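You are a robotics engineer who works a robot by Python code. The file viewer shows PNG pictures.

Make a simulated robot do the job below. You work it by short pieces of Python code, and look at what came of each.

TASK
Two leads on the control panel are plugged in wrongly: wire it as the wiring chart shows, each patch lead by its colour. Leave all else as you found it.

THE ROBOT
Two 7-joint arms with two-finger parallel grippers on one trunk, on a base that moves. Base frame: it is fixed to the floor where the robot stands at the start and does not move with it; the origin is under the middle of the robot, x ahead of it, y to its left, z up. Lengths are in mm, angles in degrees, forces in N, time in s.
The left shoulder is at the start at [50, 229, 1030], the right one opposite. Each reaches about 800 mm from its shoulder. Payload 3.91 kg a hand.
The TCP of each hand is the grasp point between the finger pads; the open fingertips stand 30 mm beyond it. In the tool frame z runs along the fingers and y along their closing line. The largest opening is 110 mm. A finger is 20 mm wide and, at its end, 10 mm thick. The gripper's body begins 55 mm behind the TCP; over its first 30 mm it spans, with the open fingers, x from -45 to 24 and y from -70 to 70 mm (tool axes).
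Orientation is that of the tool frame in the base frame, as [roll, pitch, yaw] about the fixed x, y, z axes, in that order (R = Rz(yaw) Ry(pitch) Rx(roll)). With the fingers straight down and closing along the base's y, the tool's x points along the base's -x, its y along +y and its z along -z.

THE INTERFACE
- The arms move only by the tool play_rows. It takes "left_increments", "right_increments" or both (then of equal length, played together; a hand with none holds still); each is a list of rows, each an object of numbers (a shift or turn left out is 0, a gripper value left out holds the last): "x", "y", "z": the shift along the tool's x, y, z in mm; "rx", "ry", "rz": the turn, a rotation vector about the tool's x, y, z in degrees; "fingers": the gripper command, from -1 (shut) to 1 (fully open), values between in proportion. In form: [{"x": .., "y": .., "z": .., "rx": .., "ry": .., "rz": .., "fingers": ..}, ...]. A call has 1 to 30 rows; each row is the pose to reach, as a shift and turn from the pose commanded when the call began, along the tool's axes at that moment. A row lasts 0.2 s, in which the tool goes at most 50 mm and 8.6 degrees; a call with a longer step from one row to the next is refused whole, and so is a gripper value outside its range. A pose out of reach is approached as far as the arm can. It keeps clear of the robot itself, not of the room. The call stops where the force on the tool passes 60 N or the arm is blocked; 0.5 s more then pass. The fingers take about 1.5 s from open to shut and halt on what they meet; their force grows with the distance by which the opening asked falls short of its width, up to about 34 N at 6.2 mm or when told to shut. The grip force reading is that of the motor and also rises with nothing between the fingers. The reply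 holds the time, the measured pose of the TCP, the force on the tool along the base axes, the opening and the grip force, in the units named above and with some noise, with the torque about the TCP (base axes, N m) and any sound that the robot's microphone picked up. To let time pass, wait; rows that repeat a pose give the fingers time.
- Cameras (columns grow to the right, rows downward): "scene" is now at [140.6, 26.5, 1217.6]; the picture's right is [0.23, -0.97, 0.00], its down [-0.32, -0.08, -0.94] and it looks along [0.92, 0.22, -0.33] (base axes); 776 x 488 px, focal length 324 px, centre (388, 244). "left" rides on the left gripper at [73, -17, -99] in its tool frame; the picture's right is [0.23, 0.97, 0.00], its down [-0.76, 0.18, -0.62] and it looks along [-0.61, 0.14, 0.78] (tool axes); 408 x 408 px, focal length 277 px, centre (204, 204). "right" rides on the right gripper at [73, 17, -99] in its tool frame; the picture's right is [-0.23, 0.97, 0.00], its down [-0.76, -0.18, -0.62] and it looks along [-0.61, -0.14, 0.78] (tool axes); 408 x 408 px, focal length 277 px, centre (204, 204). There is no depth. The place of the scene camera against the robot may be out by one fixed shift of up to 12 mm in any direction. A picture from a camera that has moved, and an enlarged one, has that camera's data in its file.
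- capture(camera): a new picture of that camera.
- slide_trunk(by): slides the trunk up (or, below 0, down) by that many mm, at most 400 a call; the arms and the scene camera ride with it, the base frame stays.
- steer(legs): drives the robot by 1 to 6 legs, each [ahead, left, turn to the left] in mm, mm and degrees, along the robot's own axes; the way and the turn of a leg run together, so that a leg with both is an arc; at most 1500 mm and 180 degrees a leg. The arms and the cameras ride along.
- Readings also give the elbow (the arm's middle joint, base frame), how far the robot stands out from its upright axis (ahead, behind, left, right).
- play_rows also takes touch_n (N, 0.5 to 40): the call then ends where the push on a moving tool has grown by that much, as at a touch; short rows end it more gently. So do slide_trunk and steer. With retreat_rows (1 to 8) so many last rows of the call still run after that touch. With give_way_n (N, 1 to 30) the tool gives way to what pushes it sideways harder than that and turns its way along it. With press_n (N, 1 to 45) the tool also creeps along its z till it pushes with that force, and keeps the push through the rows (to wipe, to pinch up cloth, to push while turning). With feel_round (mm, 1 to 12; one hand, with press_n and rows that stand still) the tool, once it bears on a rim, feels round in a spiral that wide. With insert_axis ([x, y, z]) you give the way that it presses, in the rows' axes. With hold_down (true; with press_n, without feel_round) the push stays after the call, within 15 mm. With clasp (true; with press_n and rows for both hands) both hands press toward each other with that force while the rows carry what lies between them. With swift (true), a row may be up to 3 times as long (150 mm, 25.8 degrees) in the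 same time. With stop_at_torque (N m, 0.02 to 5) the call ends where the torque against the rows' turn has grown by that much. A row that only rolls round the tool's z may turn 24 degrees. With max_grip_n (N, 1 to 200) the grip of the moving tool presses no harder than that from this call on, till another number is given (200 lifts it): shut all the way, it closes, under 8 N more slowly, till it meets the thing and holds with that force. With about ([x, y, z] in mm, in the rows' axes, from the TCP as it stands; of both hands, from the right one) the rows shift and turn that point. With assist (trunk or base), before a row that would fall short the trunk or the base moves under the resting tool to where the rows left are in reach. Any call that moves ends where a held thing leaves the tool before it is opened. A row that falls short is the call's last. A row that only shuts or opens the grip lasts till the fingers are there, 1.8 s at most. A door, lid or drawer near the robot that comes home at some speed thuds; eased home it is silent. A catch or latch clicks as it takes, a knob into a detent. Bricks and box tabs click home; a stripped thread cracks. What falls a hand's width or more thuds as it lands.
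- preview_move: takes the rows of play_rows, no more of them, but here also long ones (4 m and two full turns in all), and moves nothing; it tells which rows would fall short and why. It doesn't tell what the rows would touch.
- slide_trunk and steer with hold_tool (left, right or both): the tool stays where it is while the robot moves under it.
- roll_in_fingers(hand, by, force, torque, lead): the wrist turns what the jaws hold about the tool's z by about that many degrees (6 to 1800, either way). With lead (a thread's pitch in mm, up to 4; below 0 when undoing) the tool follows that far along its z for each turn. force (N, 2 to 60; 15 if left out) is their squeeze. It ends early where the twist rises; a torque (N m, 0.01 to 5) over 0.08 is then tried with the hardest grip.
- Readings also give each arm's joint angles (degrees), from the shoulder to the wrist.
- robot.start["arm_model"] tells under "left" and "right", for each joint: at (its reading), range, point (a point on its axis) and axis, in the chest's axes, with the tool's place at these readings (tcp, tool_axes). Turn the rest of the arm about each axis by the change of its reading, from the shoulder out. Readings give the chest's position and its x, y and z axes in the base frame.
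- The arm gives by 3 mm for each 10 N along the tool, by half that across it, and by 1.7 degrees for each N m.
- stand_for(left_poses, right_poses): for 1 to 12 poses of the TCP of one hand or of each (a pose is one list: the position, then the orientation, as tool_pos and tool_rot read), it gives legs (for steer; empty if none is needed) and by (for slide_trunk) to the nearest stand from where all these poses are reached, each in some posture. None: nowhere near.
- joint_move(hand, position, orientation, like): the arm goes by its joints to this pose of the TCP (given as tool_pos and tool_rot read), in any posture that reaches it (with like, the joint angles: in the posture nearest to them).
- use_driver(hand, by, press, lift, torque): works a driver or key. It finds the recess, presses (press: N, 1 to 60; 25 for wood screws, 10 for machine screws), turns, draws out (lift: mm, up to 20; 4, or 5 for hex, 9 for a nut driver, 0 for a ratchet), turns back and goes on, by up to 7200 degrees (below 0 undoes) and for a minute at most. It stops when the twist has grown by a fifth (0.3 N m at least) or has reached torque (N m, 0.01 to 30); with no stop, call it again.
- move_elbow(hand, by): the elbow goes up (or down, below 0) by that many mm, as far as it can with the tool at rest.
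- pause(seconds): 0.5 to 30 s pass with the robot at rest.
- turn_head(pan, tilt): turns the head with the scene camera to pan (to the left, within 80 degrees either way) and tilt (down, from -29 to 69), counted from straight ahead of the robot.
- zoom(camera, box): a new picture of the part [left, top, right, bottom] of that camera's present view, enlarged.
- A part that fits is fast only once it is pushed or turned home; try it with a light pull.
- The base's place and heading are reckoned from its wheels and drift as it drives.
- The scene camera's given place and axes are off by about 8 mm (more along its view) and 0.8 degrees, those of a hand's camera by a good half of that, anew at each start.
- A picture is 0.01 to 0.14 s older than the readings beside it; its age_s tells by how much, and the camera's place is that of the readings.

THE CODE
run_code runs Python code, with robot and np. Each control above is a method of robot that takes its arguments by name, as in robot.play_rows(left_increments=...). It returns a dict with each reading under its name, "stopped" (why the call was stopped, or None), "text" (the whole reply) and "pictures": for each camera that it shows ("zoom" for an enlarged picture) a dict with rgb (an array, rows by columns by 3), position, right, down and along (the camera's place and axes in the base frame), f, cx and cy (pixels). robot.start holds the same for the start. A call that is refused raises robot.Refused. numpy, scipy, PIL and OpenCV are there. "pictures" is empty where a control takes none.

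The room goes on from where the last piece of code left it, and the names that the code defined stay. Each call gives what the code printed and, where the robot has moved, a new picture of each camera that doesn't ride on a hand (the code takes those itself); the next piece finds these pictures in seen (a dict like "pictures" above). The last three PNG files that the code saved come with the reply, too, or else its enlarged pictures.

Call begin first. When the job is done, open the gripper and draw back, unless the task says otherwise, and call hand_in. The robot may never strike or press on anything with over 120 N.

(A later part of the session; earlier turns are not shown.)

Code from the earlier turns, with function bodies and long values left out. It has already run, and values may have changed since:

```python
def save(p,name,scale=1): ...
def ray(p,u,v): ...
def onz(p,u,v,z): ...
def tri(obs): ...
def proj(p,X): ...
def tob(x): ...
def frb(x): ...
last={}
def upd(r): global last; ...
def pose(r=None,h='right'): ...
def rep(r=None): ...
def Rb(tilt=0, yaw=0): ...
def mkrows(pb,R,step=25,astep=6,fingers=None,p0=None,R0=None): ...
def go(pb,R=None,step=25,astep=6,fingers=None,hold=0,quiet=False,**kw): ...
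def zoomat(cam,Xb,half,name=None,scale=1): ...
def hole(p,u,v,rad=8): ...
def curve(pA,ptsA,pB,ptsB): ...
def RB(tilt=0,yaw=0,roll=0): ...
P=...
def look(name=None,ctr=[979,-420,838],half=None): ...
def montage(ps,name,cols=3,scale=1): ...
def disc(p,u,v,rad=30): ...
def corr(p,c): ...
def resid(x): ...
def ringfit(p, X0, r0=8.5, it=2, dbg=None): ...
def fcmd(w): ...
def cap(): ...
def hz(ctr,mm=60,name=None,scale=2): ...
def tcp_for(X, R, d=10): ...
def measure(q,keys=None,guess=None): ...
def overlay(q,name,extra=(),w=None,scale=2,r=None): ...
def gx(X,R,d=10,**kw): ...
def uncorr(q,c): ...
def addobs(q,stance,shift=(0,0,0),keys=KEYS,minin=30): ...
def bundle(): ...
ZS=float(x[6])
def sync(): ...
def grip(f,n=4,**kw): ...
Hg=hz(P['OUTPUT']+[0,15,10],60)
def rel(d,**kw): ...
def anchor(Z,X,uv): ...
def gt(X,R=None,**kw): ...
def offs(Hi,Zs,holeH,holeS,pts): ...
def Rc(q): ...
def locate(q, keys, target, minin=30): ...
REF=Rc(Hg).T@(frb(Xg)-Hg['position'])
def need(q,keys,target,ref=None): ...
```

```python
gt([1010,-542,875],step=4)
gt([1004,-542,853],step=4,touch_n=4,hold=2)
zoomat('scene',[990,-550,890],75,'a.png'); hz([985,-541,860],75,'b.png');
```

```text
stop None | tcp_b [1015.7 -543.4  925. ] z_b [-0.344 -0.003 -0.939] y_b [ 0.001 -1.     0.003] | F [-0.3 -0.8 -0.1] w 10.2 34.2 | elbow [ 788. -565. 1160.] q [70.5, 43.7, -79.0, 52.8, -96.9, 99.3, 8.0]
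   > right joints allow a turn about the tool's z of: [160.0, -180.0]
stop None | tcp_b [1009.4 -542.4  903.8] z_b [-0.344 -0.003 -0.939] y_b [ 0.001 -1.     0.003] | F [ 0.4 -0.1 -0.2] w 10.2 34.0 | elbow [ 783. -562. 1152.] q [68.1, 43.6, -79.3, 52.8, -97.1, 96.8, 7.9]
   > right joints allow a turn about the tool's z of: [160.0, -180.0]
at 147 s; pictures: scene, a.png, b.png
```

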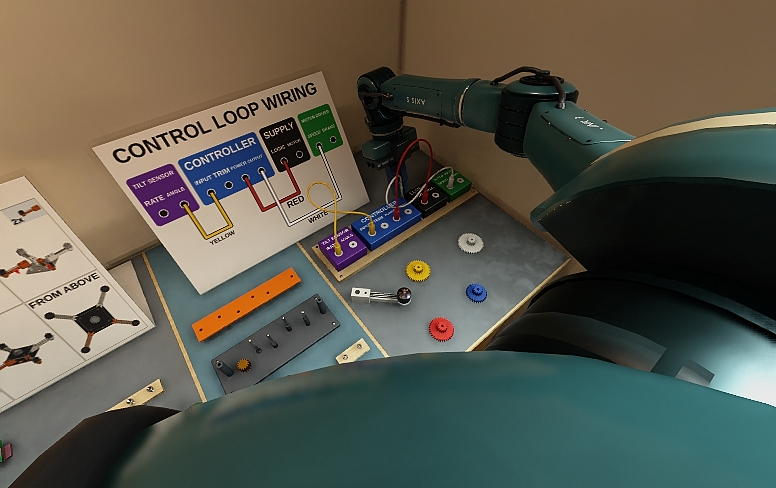

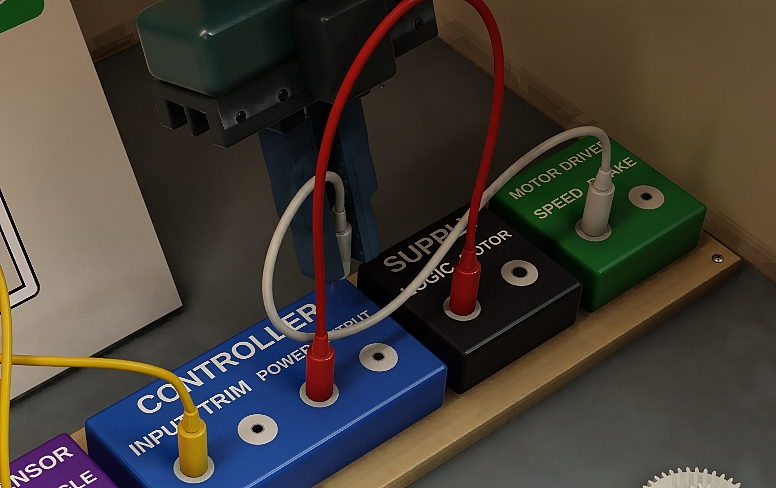

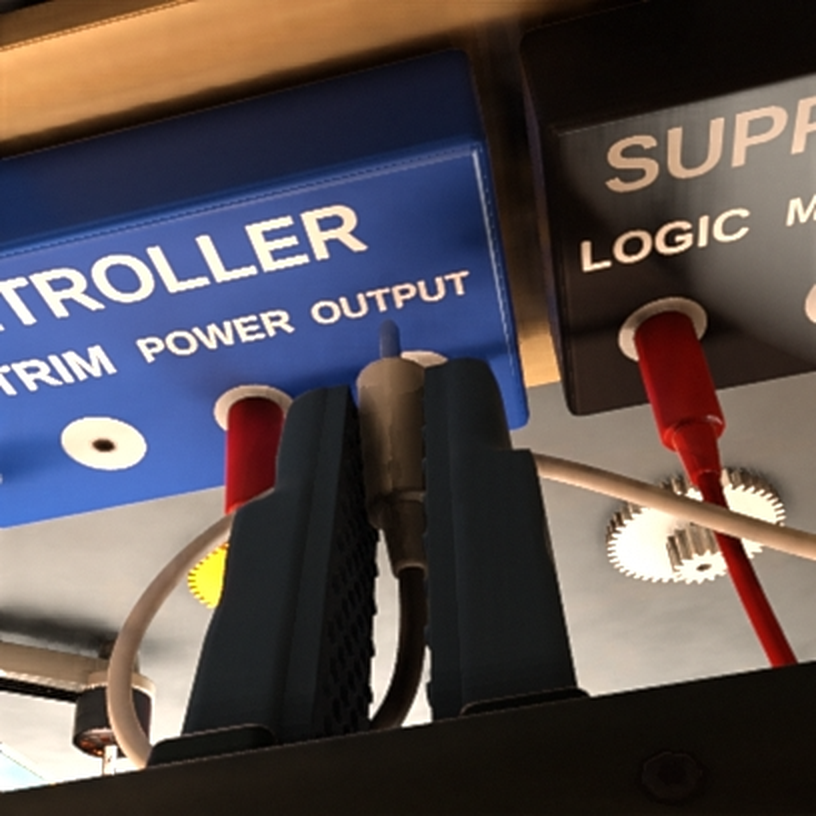

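```python
sync()
gt([1000,-541,846],step=2,touch_n=3)
gt([987,-541,846],step=2,touch_n=4,hold=2)
zoomat('scene',[980,-545,875],55,'a.png'); hz([980,-541,860],60,'b.png');
```

```text
stop None | tcp_b [1008.6 -541.4  895.8] z_b [-0.344 -0.004 -0.939] y_b [ 0.003 -1.     0.003] | F [0.5 0.3 0.3] w 10.2 34.3 | elbow [ 781. -563. 1148.] q [67.3, 43.7, -79.4, 53.2, -97.1, 96.0, 8.3]
   > right joints allow a turn about the tool's z of: [160.0, -180.0]
stop None | tcp_b [ 994.3 -542.6  895.6] z_b [-0.344 -0.003 -0.939] y_b [ 0.001 -1.     0.003] | F [-0.6 -0.6  0.2] w 10.2 34.2 | elbow [ 776. -577. 1152.] q [66.3, 46.8, -79.2, 58.6, -96.7, 95.7, 10.5]
   > right joints allow a turn about the tool's z of: [160.0, -180.0]
at 150 s; pictures: scene, a.png, b.png
```

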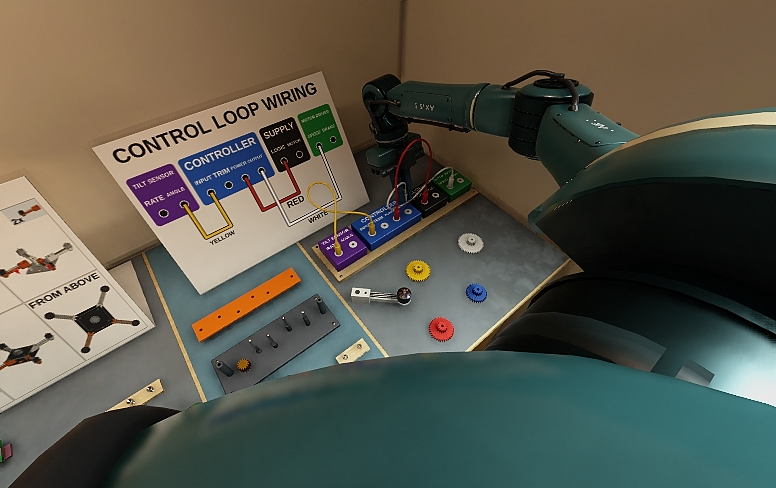

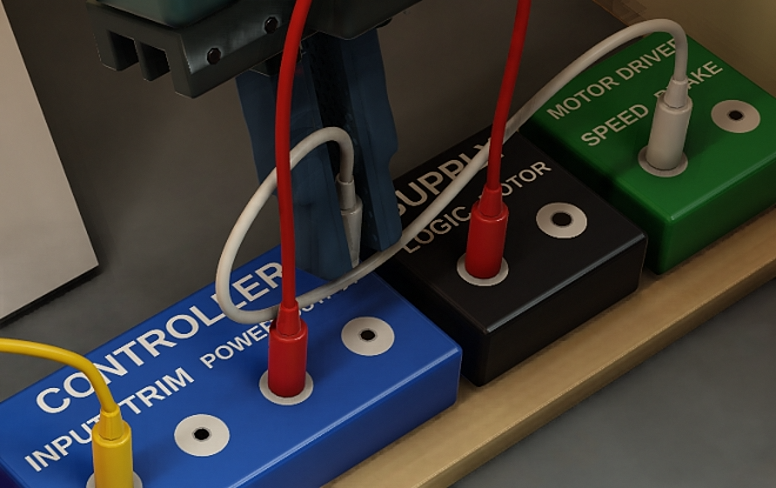

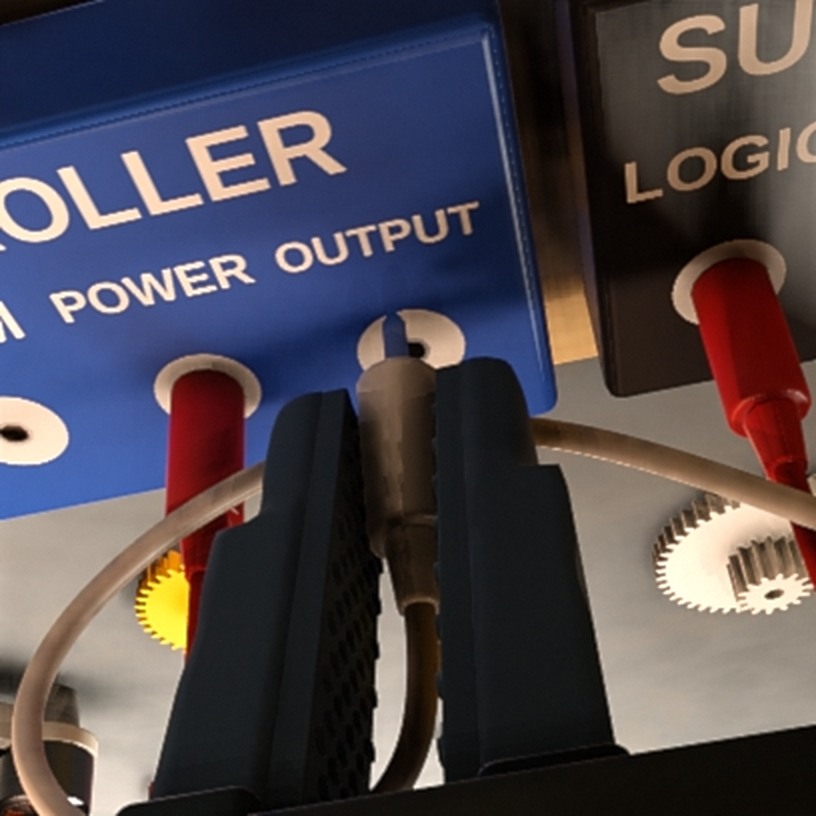

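```python
Hi=hz(P['OUTPUT']+[0,15,12],62)
REFW=REF-Rc(Hg).T@np.array([0,0,0.7])
d=need(Hi,['TRIM','POWER','OUTPUT'],'OUTPUT')
rel([d[0],d[1],0],step=2,touch_n=5,hold=3)
Hi=hz(P['OUTPUT']+[0,15,12],62); d=need(Hi,['TRIM','POWER','OUTPUT'],'OUTPUT')
Zs=zoomat('scene',[975,-541,865],45,'a.png'); Hk=hz(P['OUTPUT']+[0,0,16],30,'b.png');
```

```text
rings ['TRIM', 'POWER', 'OUTPUT'] shift [-0.8  0.  -0.7 -0.1]
need [-15.1   0.4 -20.7]
stop None | tcp_b [ 979.4 -540.5  897.1] z_b [-0.344 -0.003 -0.939] y_b [ 0.001 -1.     0.003] | F [-0.   0.4  0.5] w 10.2 33.5 | elbow [ 759. -588. 1151.] q [65.2, 49.9, -79.0, 64.1, -96.3, 95.4, 13.0]
   > right joints allow a turn about the tool's z of: [160.0, -180.0]
rings ['TRIM', 'POWER', 'OUTPUT'] shift [-1.1 -0.6 -0.4  0.1]
need [ -0.8  -0.6 -20.9]
at 153 s; pictures: scene, a.png, b.png
```

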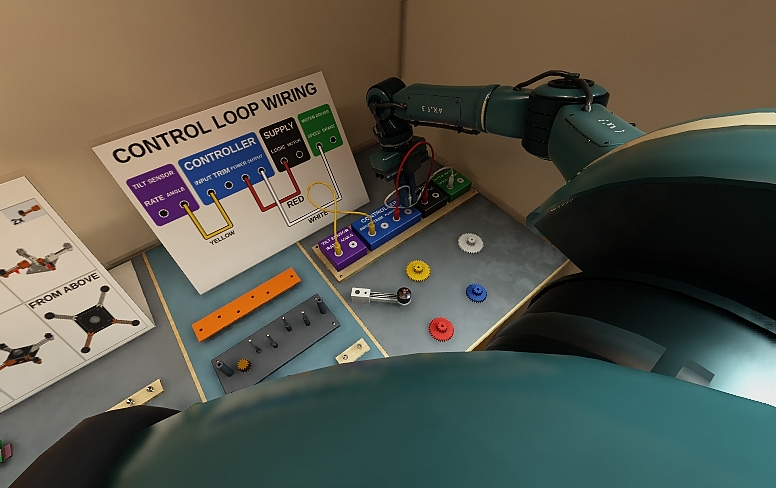

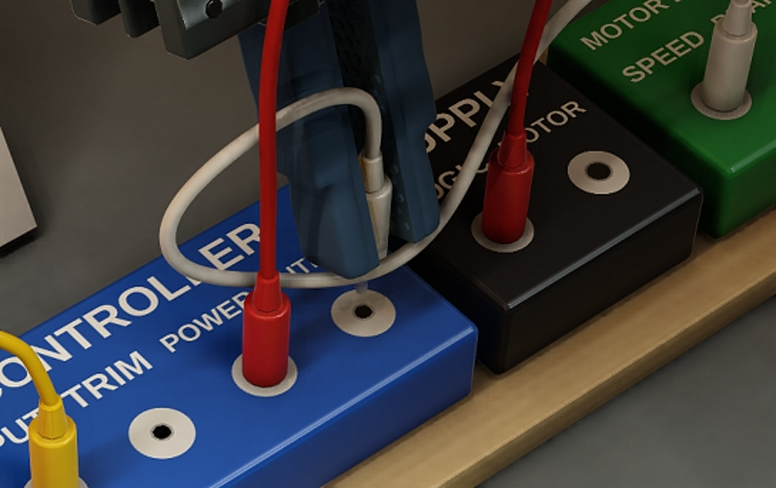

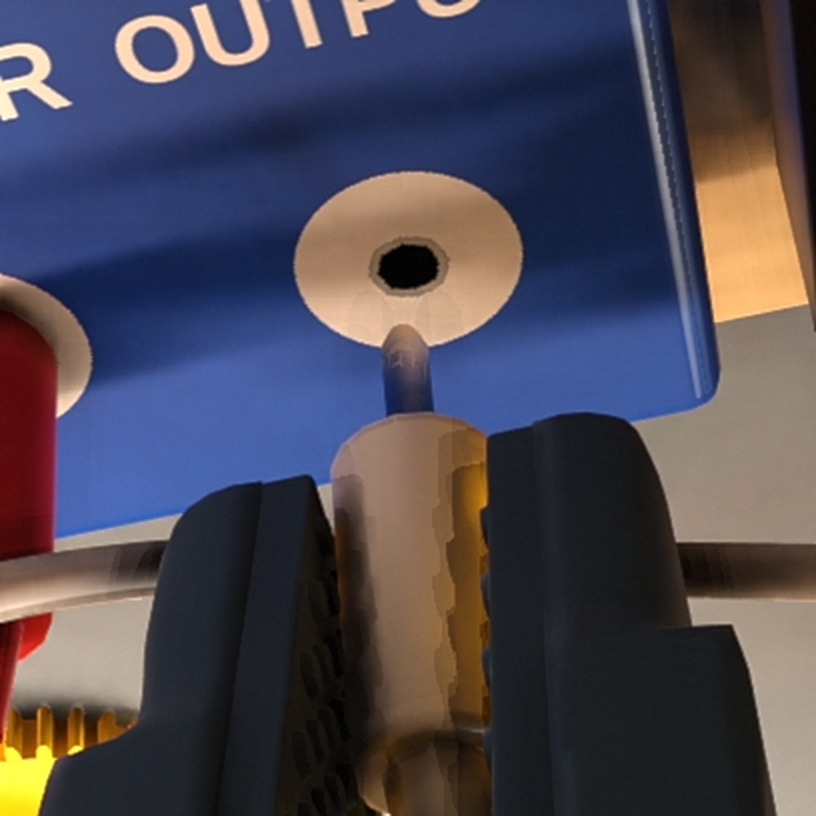

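```python
o=offs(Hk,Zs,(409,266),(363,312),[('tip',(404,333),(362,293))])
rel([-0.7,-0.8,-4.5],step=1.5,touch_n=3,hold=2)
Hk=hz(P['OUTPUT']+[0,0,12],30,'b.png'); Zs=zoomat('scene',[975,-541,865],45,'a.png')
Hi=hz(P['OUTPUT']+[0,15,12],62); d=need(Hi,['TRIM','POWER','OUTPUT'],'OUTPUT')
```

```text
tip [0.3 0.7 7.2] [0.1 0.1]
stop None | tcp_b [ 979.2 -542.1  892.4] z_b [-0.344 -0.003 -0.939] y_b [ 0.001 -1.     0.003] | F [0. 0. 0.] w 10.2 33.6 | elbow [ 760. -588. 1148.] q [64.8, 49.8, -79.1, 63.8, -96.4, 94.8, 12.8]
   > right joints allow a turn about the tool's z of: [160.0, -180.0]
rings ['TRIM', 'POWER', 'OUTPUT'] shift [-1.1  0.1 -1.4  0.2]
need [  0.2  -0.1 -16.2]
at 154 s; pictures: scene, b.png, a.png
```

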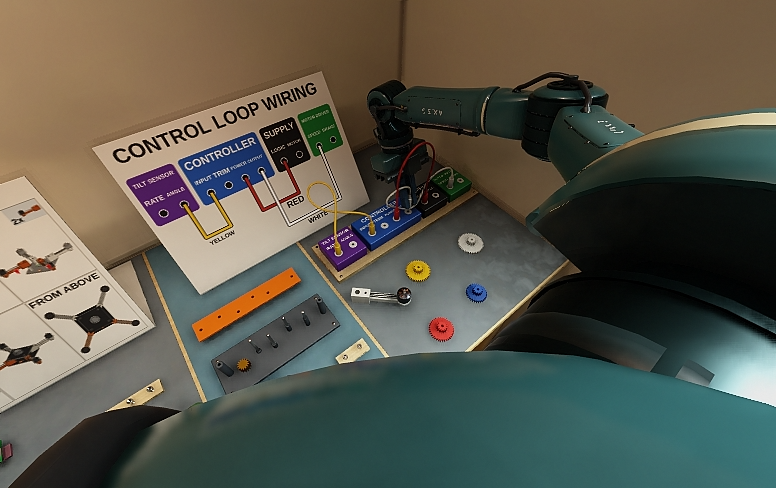

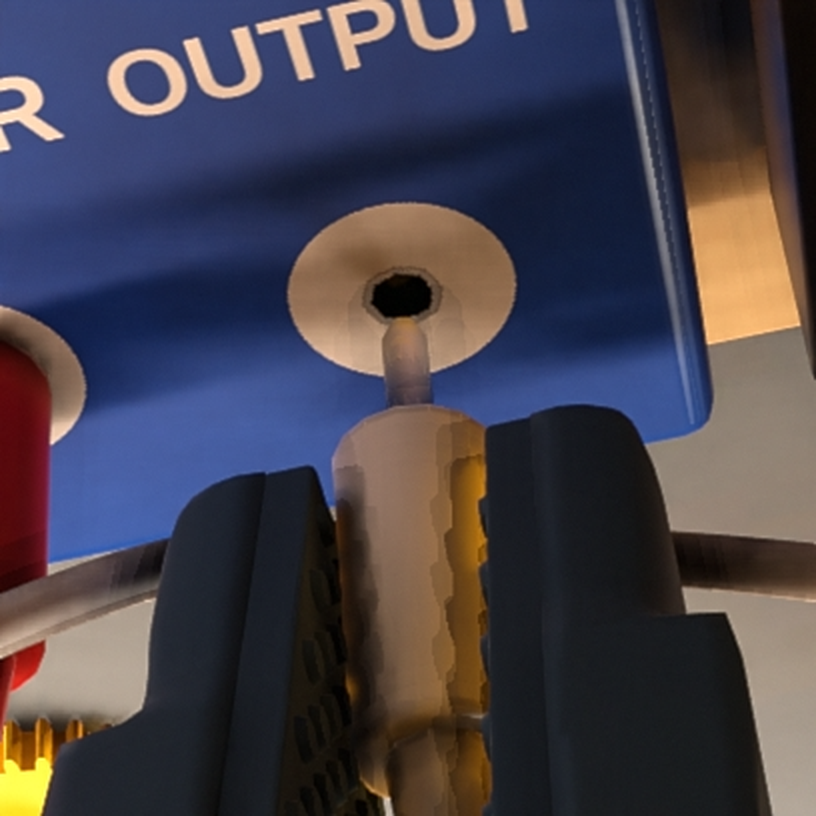

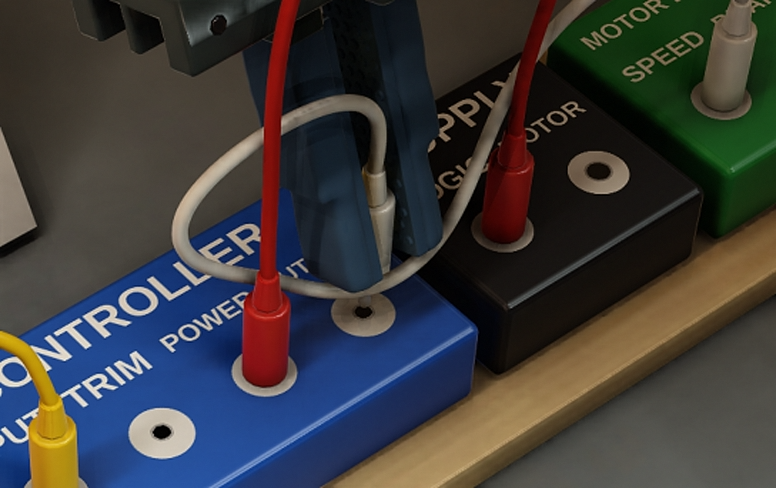

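```python
r=rel([0,0,-6.5],step=1,touch_n=5,hold=2)
def push_home(steps=(4,4,3,2,2,1.5,1.5)):
    for dz in steps:
        r=rel([0,0,-dz],step=1,touch_n=18,hold=2)
        if r['stopped'] or r['right_wrist_force'][2]>18 or 'snap' in r['text']: break
if not r['stopped']: push_home()
Hk=hz(P['OUTPUT']+[0,0,12],30,'b.png'); Zs=zoomat('scene',[975,-541,865],45,'a.png')
Hi=hz(P['OUTPUT']+[0,15,12],62); d=need(Hi,['TRIM','POWER'],'OUTPUT')
```

```text
stop None | tcp_b [ 979.4 -540.4  885.5] z_b [-0.342 -0.005 -0.94 ] y_b [ 0.002 -1.     0.005] | F [ 1.1 -1.   1.8] w 10.2 33.6 | elbow [ 760. -585. 1148.] q [64.3, 49.4, -79.2, 63.1, -96.6, 94.1, 12.5]
   > right joints allow a turn about the tool's z of: [160.0, -180.0]
stop None | tcp_b [ 978.6 -542.5  883.1] z_b [-0.344 -0.003 -0.939] y_b [ 0.001 -1.     0.003] | F [-0.3 -0.1  2.9] w 10.2 34.4 | elbow [ 761. -585. 1147.] q [64.0, 49.0, -79.3, 62.4, -96.7, 93.9, 12.2]
   > right joints allow a turn about the tool's z of: [160.0, -180.0]
stop None | tcp_b [ 979.5 -542.2  880.3] z_b [-0.345 -0.003 -0.938] y_b [ 0.001 -1.     0.003] | F [-0.7 -1.   7.8] w 10.2 34.3 | elbow [ 761. -584. 1145.] q [63.8, 48.7, -79.4, 61.8, -96.7, 93.6, 11.9]
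   > right joints allow a turn about the tool's z of: [160.0, -180.0]
stop None | tcp_b [ 979.4 -541.4  880. ] z_b [-0.345 -0.003 -0.938] y_b [ 0.001 -1.     0.003] | F [-2.4 -1.4  9.8] w 10.2 33.7 | elbow [ 760. -585. 1144.] q [63.8, 48.5, -79.4, 61.4, -96.7, 93.6, 11.7]
   > right joints allow a turn about the tool's z of: [160.0, -180.0]
stop None | tcp_b [ 979.6 -542.6  878.1] z_b [-0.347 -0.003 -0.938] y_b [-0.001 -1.     0.003] | F [-1.2 -1.5 13.7] w 10.2 34.1 | elbow [ 762. -585. 1147.] q [63.7, 48.3, -79.4, 61.1, -96.8, 93.5, 11.6]
   > right joints allow a turn about the tool's z of: [160.0, -180.0]
stop None | tcp_b [ 979.7 -542.6  877.6] z_b [-0.349 -0.003 -0.937] y_b [-0.001 -1.     0.003] | F [-2.7 -2.2 16.5] w 10.2 33.6 | elbow [ 760. -583. 1145.] q [63.7, 48.2, -79.4, 60.8, -96.8, 93.5, 11.5]
   > right joints allow a turn about the tool's z of: [160.0, -180.0]
stop None | tcp_b [ 978.6 -542.5  878. ] z_b [-0.347 -0.005 -0.938] y_b [ 0.    -1.     0.005] | F [-2.  -1.7 17.9] w 10.2 34.1 | elbow [ 762. -581. 1142.] q [63.6, 48.2, -79.4, 61.0, -96.9, 93.4, 11.6]
   > right joints allow a turn about the tool's z of: [160.0, -180.0]
stop None | tcp_b [ 979.5 -542.3  876.1] z_b [-0.352 -0.003 -0.936] y_b [ 0.001 -1.     0.003] | F [-3.9 -1.2 20.1] w 10.2 34.4 | elbow [ 764. -580. 1140.] q [63.6, 47.9, -79.5, 60.3, -96.8, 93.5, 11.2]
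   > right joints allow a turn about the tool's z of: [160.0, -180.0]
rings ['TRIM', 'POWER'] shift [-1.4 -0.   0.2 -0.1]
need [-0.3  0.2 -1.4]
at 164 s; pictures: scene, b.png, a.png
```

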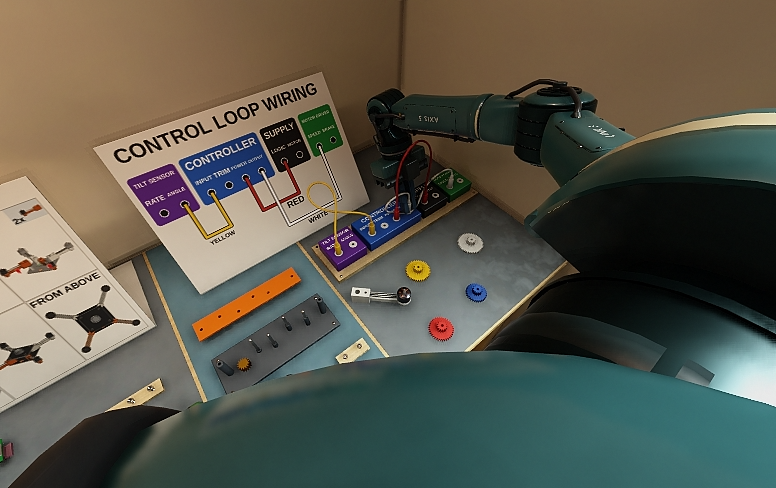

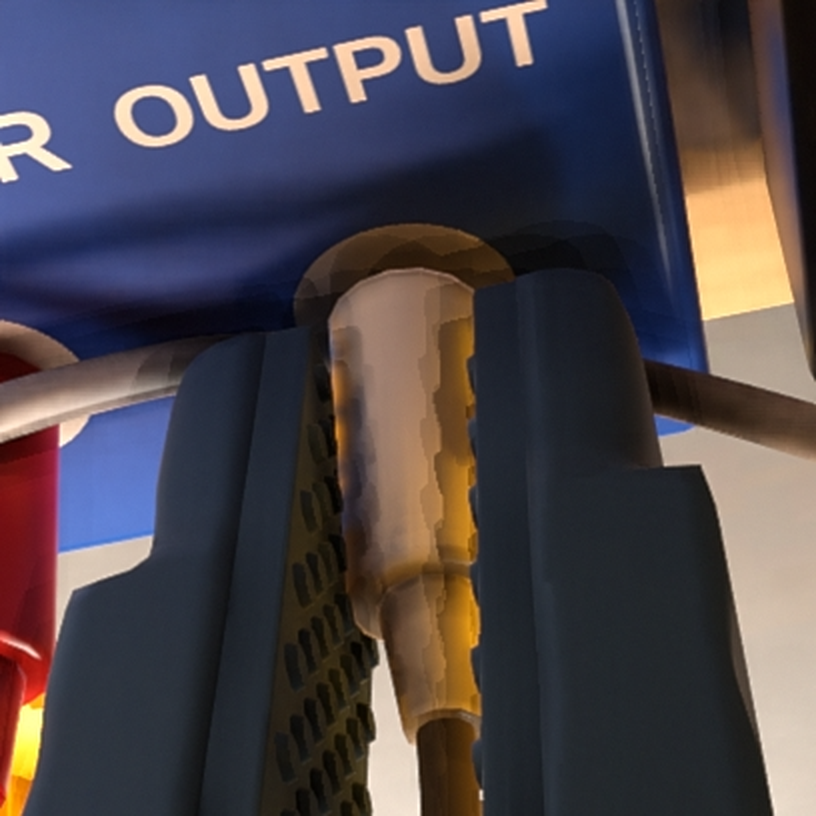

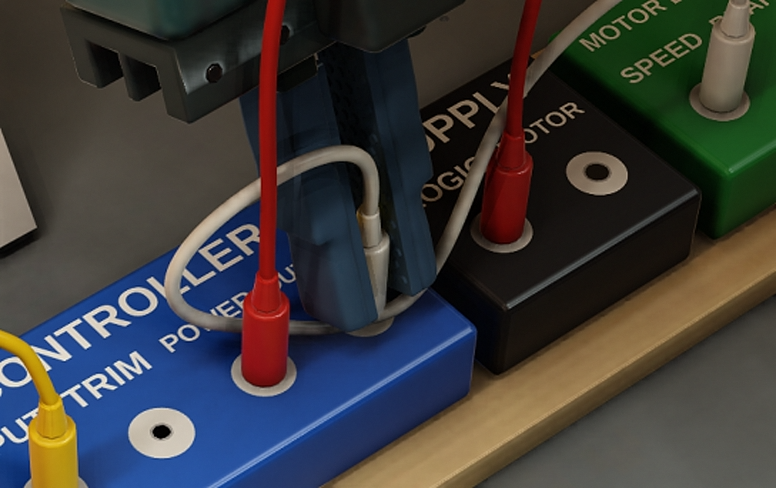

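```python
rel([0,0,6],step=1.5,hold=2)
grip(fcmd(20),4)
rel([6,0,14],step=3,hold=2)
Zs=zoomat('scene',[975,-541,865],45,'a.png')
rel([22,0,25],step=4,hold=2)
Zs=zoomat('scene',[975,-541,875],55,'b.png'); Hk=hz(P['OUTPUT']+[0,0,15],45,'c.png')
```

```text
stop None | tcp_b [ 979.3 -542.4  876.1] z_b [-0.347 -0.002 -0.938] y_b [ 0.001 -1.     0.002] | F [-0.9 -0.7  8.1] w 10.2 34.2 | elbow [ 758. -583. 1144.] q [63.6, 48.4, -79.4, 61.2, -96.8, 93.3, 11.6]
   > right joints allow a turn about the tool's z of: [160.0, -180.0]
stop None | tcp_b [ 979.4 -542.3  876.4] z_b [-0.345 -0.002 -0.938] y_b [ 0.002 -1.     0.002] | F [ 0.7 -0.2  1.2] w 20.7 0.6 | elbow [ 759. -582. 1145.] q [63.6, 48.6, -79.4, 61.6, -96.8, 93.2, 11.8]
   > right joints allow a turn about the tool's z of: [160.0, -180.0]
stop None | tcp_b [ 983.3 -541.7  886.3] z_b [-0.345 -0.002 -0.938] y_b [ 0.002 -1.     0.002] | F [ 0.1 -0.   0. ] w 20.3 0.1 | elbow [ 763. -584. 1148.] q [64.7, 48.3, -79.1, 61.1, -96.7, 94.5, 11.6]
   > right joints allow a turn about the tool's z of: [160.0, -180.0]
stop None | tcp_b [1007.8 -543.1  911.7] z_b [-0.345 -0.002 -0.938] y_b [ 0.002 -1.     0.002] | F [-0.6  0.4 -0.5] w 20.3 0.1 | elbow [ 780. -570. 1155.] q [68.5, 45.0, -78.8, 55.5, -96.9, 97.9, 9.2]
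   > right joints allow a turn about the tool's z of: [160.0, -180.0]
at 176 s; pictures: scene, a.png, b.png, c.png
```

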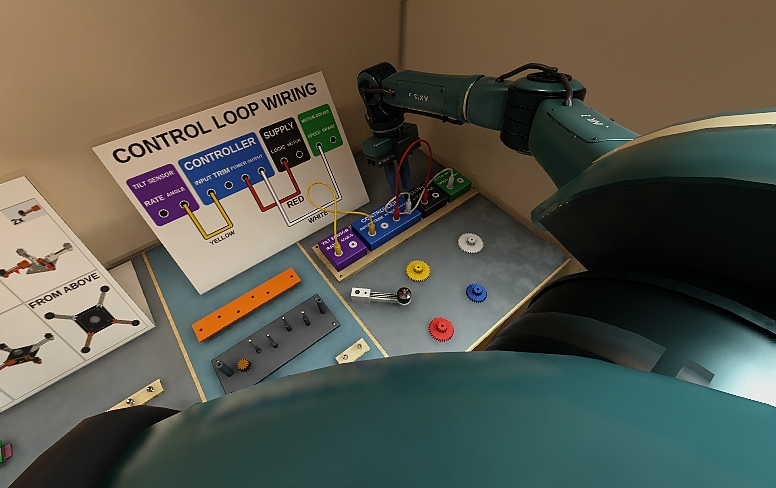

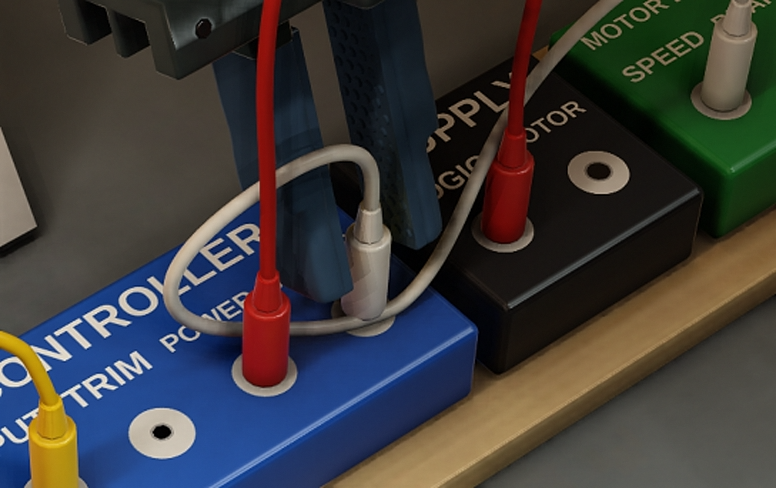

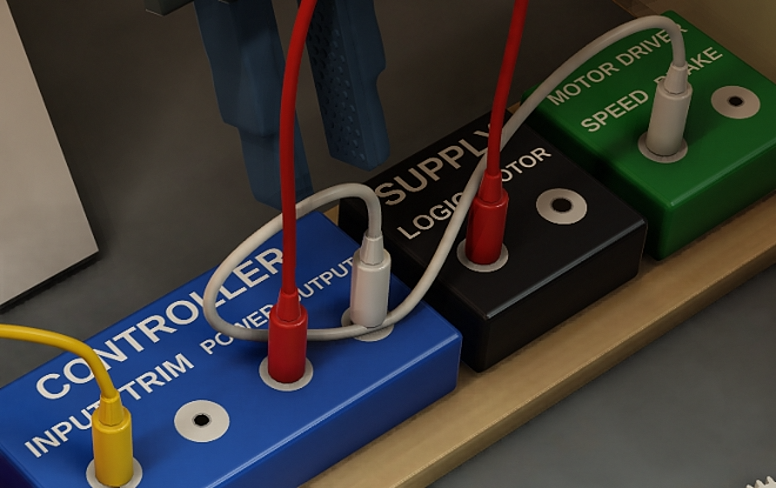

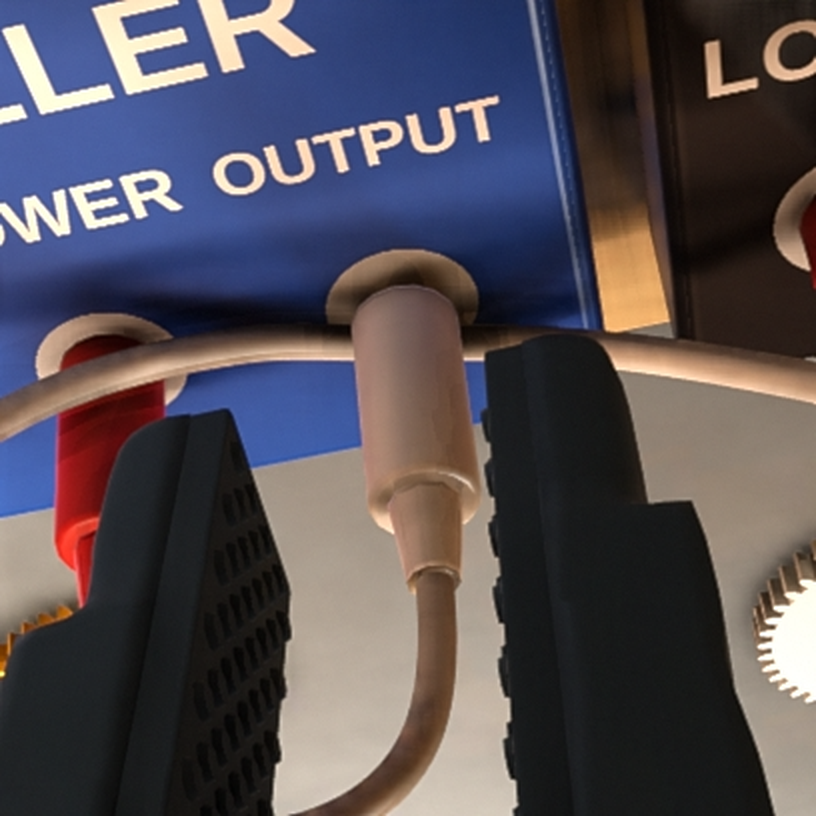

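```python
Xp=tob(onz(Hk,111/2,366/2,ZS)); Zq=anchor(Zs,Xp,(287,374))
X,res=tri([(Hk,435/2,578/2),(Zq,374,238)]); print('white top',(tob(X)-Xp-(P['OUTPUT']-P['POWER'])).round(1),res)
Hi=hz(P['OUTPUT']+[0,15,12],62); d=need(Hi,['TRIM','POWER'],'OUTPUT')
rel(d+[8,0,14],step=4,touch_n=5,hold=2)
Hi=hz(P['OUTPUT']+[0,15,12],62); d=need(Hi,['TRIM','POWER'],'OUTPUT')
rel(d+[0,0,6],step=2,touch_n=5,hold=3)
Hi=hz(P['OUTPUT']+[0,15,12],62,'b.png'); d=need(Hi,['TRIM','POWER'],'OUTPUT')
Zs=zoomat('scene',[975,-541,875],55,'a.png')
```

```text
white top [ 0.3  0.3 38.1] [0.6 0.6]
rings ['TRIM', 'POWER'] shift [ 0.3 -0.5 -0.5 -0.1]
need [-27.4   0.  -37. ]
stop None | tcp_b [ 987.6 -541.5  888. ] z_b [-0.345 -0.002 -0.938] y_b [ 0.002 -1.     0.002] | F [-0.7 -0.3 -0.4] w 20.3 0.2 | elbow [ 768. -582. 1149.] q [65.0, 47.9, -79.0, 60.5, -96.8, 94.8, 11.3]
   > right joints allow a turn about the tool's z of: [160.0, -180.0]
rings ['TRIM', 'POWER'] shift [-1.6 -0.   0.5  0. ]
need [ -8.    0.3 -13.7]
stop None | tcp_b [ 978.  -540.9  880.5] z_b [-0.345 -0.002 -0.938] y_b [ 0.002 -1.     0.002] | F [ 0.9 -0.  -0.2] w 20.3 0.0 | elbow [ 759. -582. 1144.] q [63.8, 49.0, -79.1, 62.5, -96.8, 93.8, 12.2]
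   > right joints allow a turn about the tool's z of: [160.0, -180.0]
rings ['TRIM', 'POWER'] shift [-1.2  0.3 -0.4 -0.1]
need [ 0.1 -0.5 -6.1]
at 184 s; pictures: scene, b.png, a.png
```

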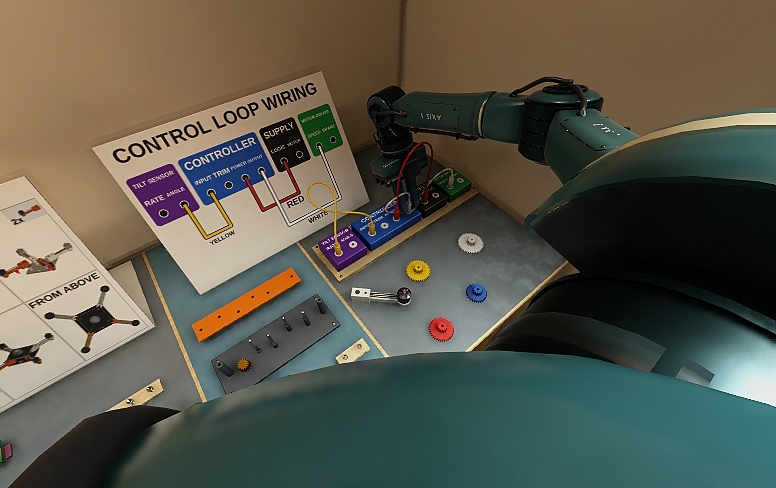

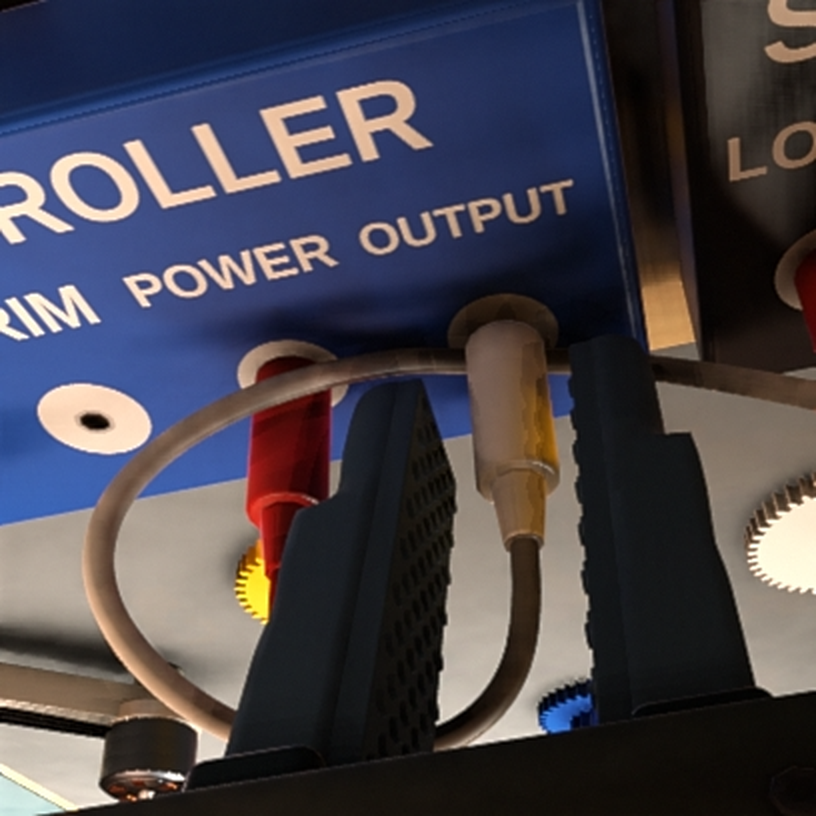

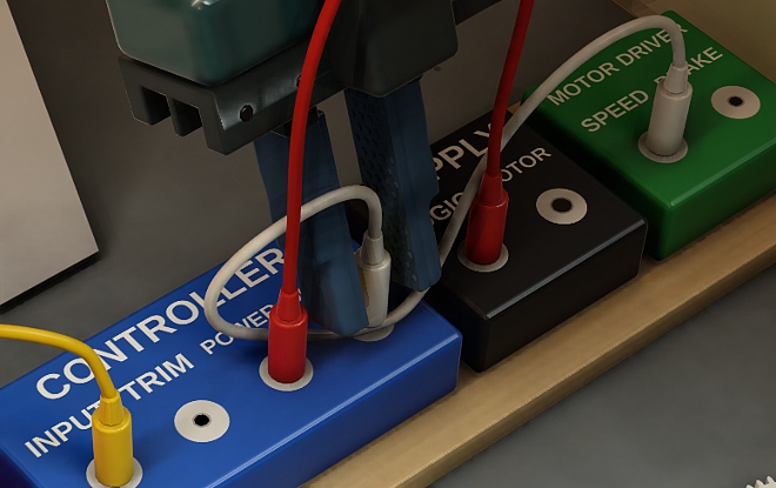

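```python
rel([0,-0.4,1.5],step=2)
grip(-1,5); upd(robot.pause(seconds=1.5)); rep()
Hi=hz(P['OUTPUT']+[0,15,12],62); d0=need(Hi,['TRIM','POWER'],'OUTPUT')
rel([0,0,16],step=1.5,hold=3)
Hi=hz(P['OUTPUT']+[0,15,12],62); d1=need(Hi,['TRIM','POWER','OUTPUT'],'OUTPUT')
Hk=hz(P['OUTPUT']+[0,0,14],30,'b.png'); Zs=zoomat('scene',[975,-541,865],45,'a.png')
```

```text
stop None | tcp_b [ 979.  -541.7  882.2] z_b [-0.347 -0.002 -0.938] y_b [ 0.002 -1.     0.002] | F [ 0.2 -0.7 -0.2] w 20.3 0.0 | elbow [ 758. -585. 1146.] q [63.9, 49.0, -79.1, 62.6, -96.7, 93.9, 12.2]
   > right joints allow a turn about the tool's z of: [160.0, -180.0]
stop None | tcp_b [ 979.1 -542.1  882.5] z_b [-0.345 -0.003 -0.938] y_b [ 0.001 -1.     0.003] | F [ 0.  -2.8  1.8] w 10.4 34.0 | elbow [ 758. -585. 1146.] q [63.9, 49.1, -79.1, 62.6, -96.8, 94.0, 12.3]
   > right joints allow a turn about the tool's z of: [160.0, -180.0]
stop None | tcp_b [ 979.1 -542.1  882.5] z_b [-0.347 -0.003 -0.938] y_b [ 0.001 -1.     0.003] | F [ 1.  -2.2  0.3] w 10.4 34.0 | elbow [ 758. -585. 1146.] q [63.9, 49.0, -79.1, 62.6, -96.9, 94.0, 12.3]
rings ['TRIM', 'POWER'] shift [-1.  -1.5 -0.3 -0.1]
need [ 0.   0.1 -7.4]
stop None | tcp_b [ 979.7 -543.2  900.2] z_b [-0.345 -0.002 -0.938] y_b [ 0.001 -1.     0.002] | F [-0.4 -0.  -0.6] w 10.4 34.0 | elbow [ 757. -589. 1154.] q [65.2, 50.2, -78.6, 64.4, -96.4, 95.8, 12.9]
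   > right joints allow a turn about the tool's z of: [160.0, -180.0]
rings ['TRIM', 'POWER'] shift [ 0.4  0.5  0.3 -0.2]
need [ -0.    0.9 -23.6]
at 193 s; pictures: scene, b.png, a.png
```

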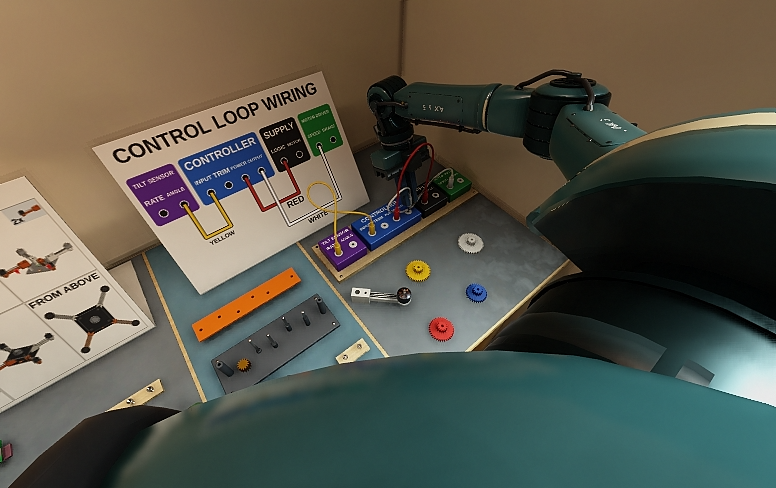

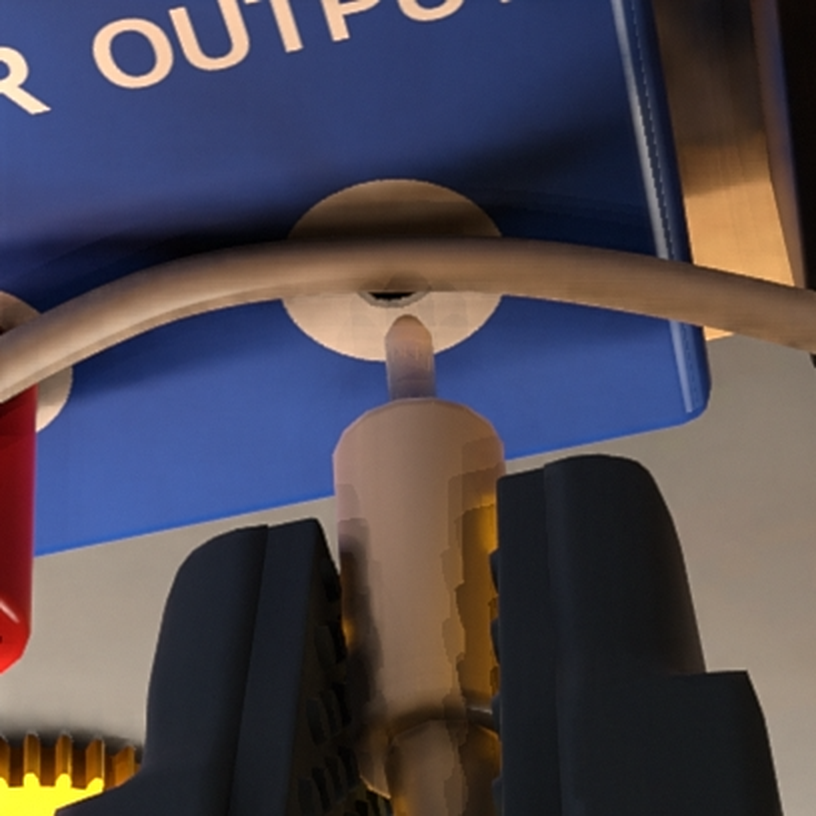

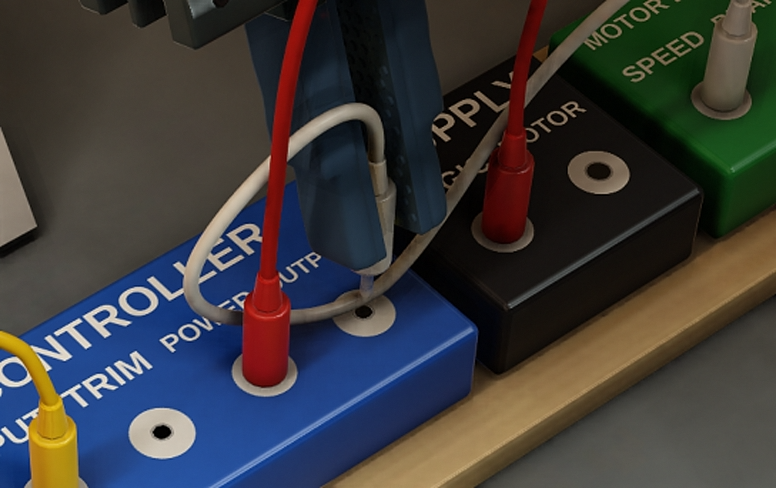

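```python
Xo=tob(onz(Hk,393/2,273/2,ZS)); Zq=anchor(Zs,Xo,(363,312))
c=curve(Hk,np.array([(20,365),(100,318),(200,283),(300,268),(400,264),(500,265),(600,277),(700,296),(800,322)])/2,Zq,np.array([(205,308),(235,318),(295,316),(330,310),(368,294),(395,272),(420,243),(450,200),(480,155),(500,125),(530,92)]))
print(c-Xo.round())
o=offs(Hk,Zs,(393,273),(363,312),[('tip',(407,324),(365,297)),('bottom',(419,462),(370,262))])
```

```text
[[  7.  26.  10.]
 [  7.  20.   6.]
 [  6.  13.   4.]
 [  4.   6.   2.]
 [  2.  -2.   3.]
 [  2.  -9.   4.]
 [  1. -16.   8.]
 [  2. -22.  12.]
 [  2. -28.  17.]]
tip [-0.1 -0.5  5.4] [0.2 0.2]
bottom [-0.7 -0.5 18.6] [0. 0.]
at 193 s; pictures: none, as the robot has not moved
```

```python
TIP=np.array([11.0,-0.5,49.4])+3.7*np.array([0.342,0,0.94]); sync()
gt([985,-538,880],step=5)
gt([1015,-515,920],step=6)
gt([1025,-480,938],step=6)
zoomat('scene',[1000,-540,920],110,'a.png')
for yaw in (-160,-140,-120):
    gt([1025,-480,938],Rb(20,yaw),astep=7,step=10,quiet=True)
gt([1025,-541,925],step=6); print(last['stands out'])
zoomat('scene',[1000,-540,920],110,'b.png'); save(cap(),'c.png',2)
```

```text
stop None | tcp_b [ 991.4 -538.5  931.8] z_b [-0.345 -0.002 -0.938] y_b [ 0.002 -1.     0.002] | F [ 1.  -0.3  0. ] w 10.4 33.8 | elbow [ 765. -589. 1163.] q [68.8, 49.6, -77.8, 64.5, -95.9, 100.0, 13.6]
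   > right joints allow a turn about the tool's z of: [160.0, -180.0]
stop None | tcp_b [1022.7 -513.9  972.4] z_b [-0.345 -0.002 -0.938] y_b [ 0.002 -1.     0.002] | F [-0.3  0.7 -0.1] w 10.4 33.7 | elbow [ 791. -566. 1180.] q [74.2, 43.7, -77.2, 58.8, -95.9, 105.1, 13.9]
   > right joints allow a turn about the tool's z of: [160.0, -180.0]
stop None | tcp_b [1031.  -479.7  990.1] z_b [-0.345 -0.002 -0.938] y_b [ 0.002 -1.     0.002] | F [-0.1 -0.4 -0.5] w 10.4 33.6 | elbow [ 807. -553. 1182.] q [75.9, 40.4, -76.7, 59.8, -95.1, 107.3, 18.4]
   > right joints allow a turn about the tool's z of: [150.0, -190.0]
stop None | tcp_b [1027.6 -535.6  975.9] z_b [-0.172 -0.298 -0.939] y_b [ 0.864 -0.504  0.002] | F [ 0.4 -0.3  1.2] w 10.4 34.3 | elbow [ 783. -579. 1194.] q [77.8, 47.8, -85.3, 72.5, -108.4, 99.6, -36.0]
   > right joints allow a turn about the tool's z of: [210.0, -130.0]
[608.0, 295.0, 505.0, 506.0]
at 206 s; pictures: scene, a.png, b.png, c.png
```

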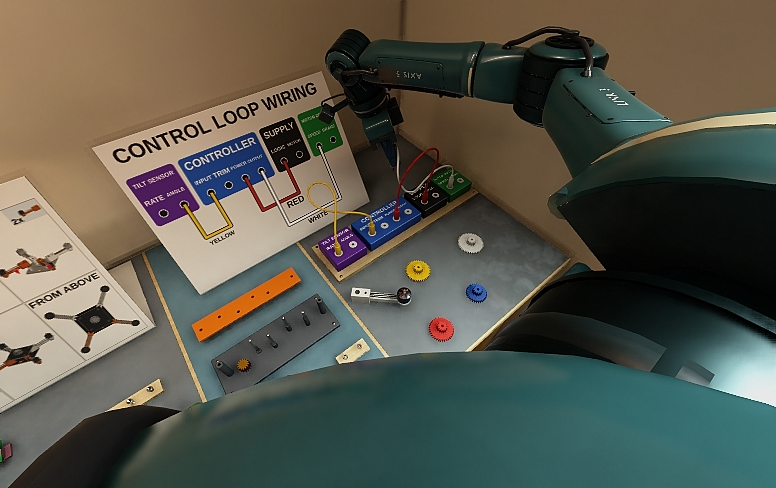

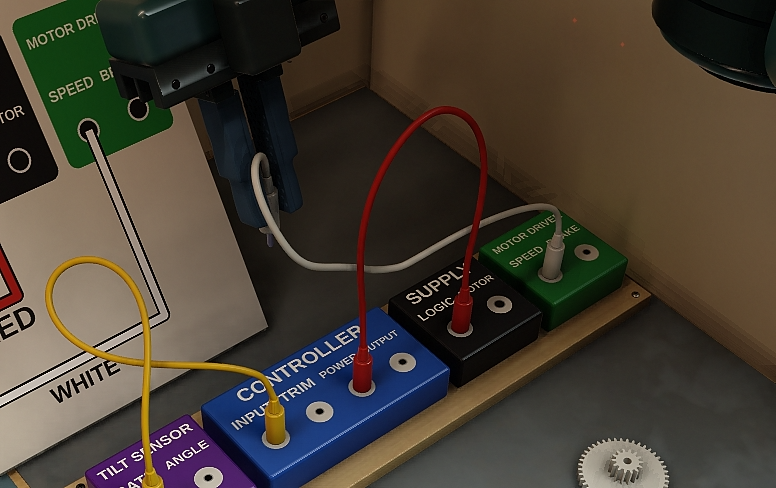

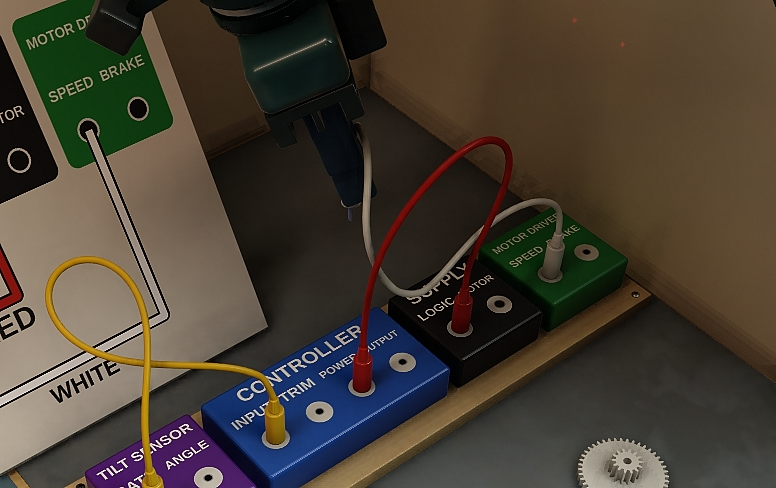

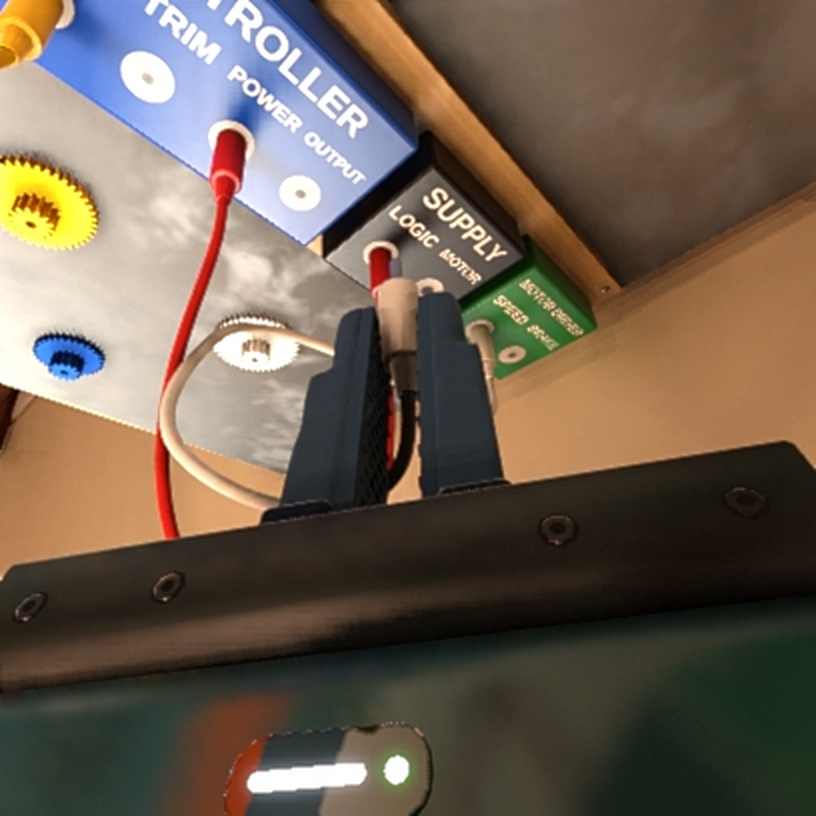

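```python
gt([1003,-541,905],Rb(20,-125),step=4)
zoomat('scene',[985,-550,900],85,'a.png')
gt([985,-541,878],Rb(20,-135),step=4,astep=3)
zoomat('scene',[985,-550,900],85,'b.png'); hz([975,-541,865],90,'c.png');
```

```text
stop None | tcp_b [1006.3 -535.2  957.9] z_b [-0.197 -0.284 -0.938] y_b [ 0.817 -0.577  0.003] | F [0.5 0.2 0. ] w 10.4 34.4 | elbow [ 767. -590. 1185.] q [74.9, 50.4, -85.2, 76.4, -107.8, 98.6, -29.1]
   > right joints allow a turn about the tool's z of: [200.0, -140.0]
stop None | tcp_b [ 989.5 -534.6  929.6] z_b [-0.237 -0.244 -0.94 ] y_b [ 0.708 -0.706  0.005] | F [0.2 1.  0.3] w 10.4 33.5 | elbow [ 763. -595. 1174.] q [71.3, 51.4, -84.7, 76.6, -106.3, 96.9, -19.8]
   > right joints allow a turn about the tool's z of: [190.0, -150.0]
at 210 s; pictures: scene, a.png, b.png, c.png
```

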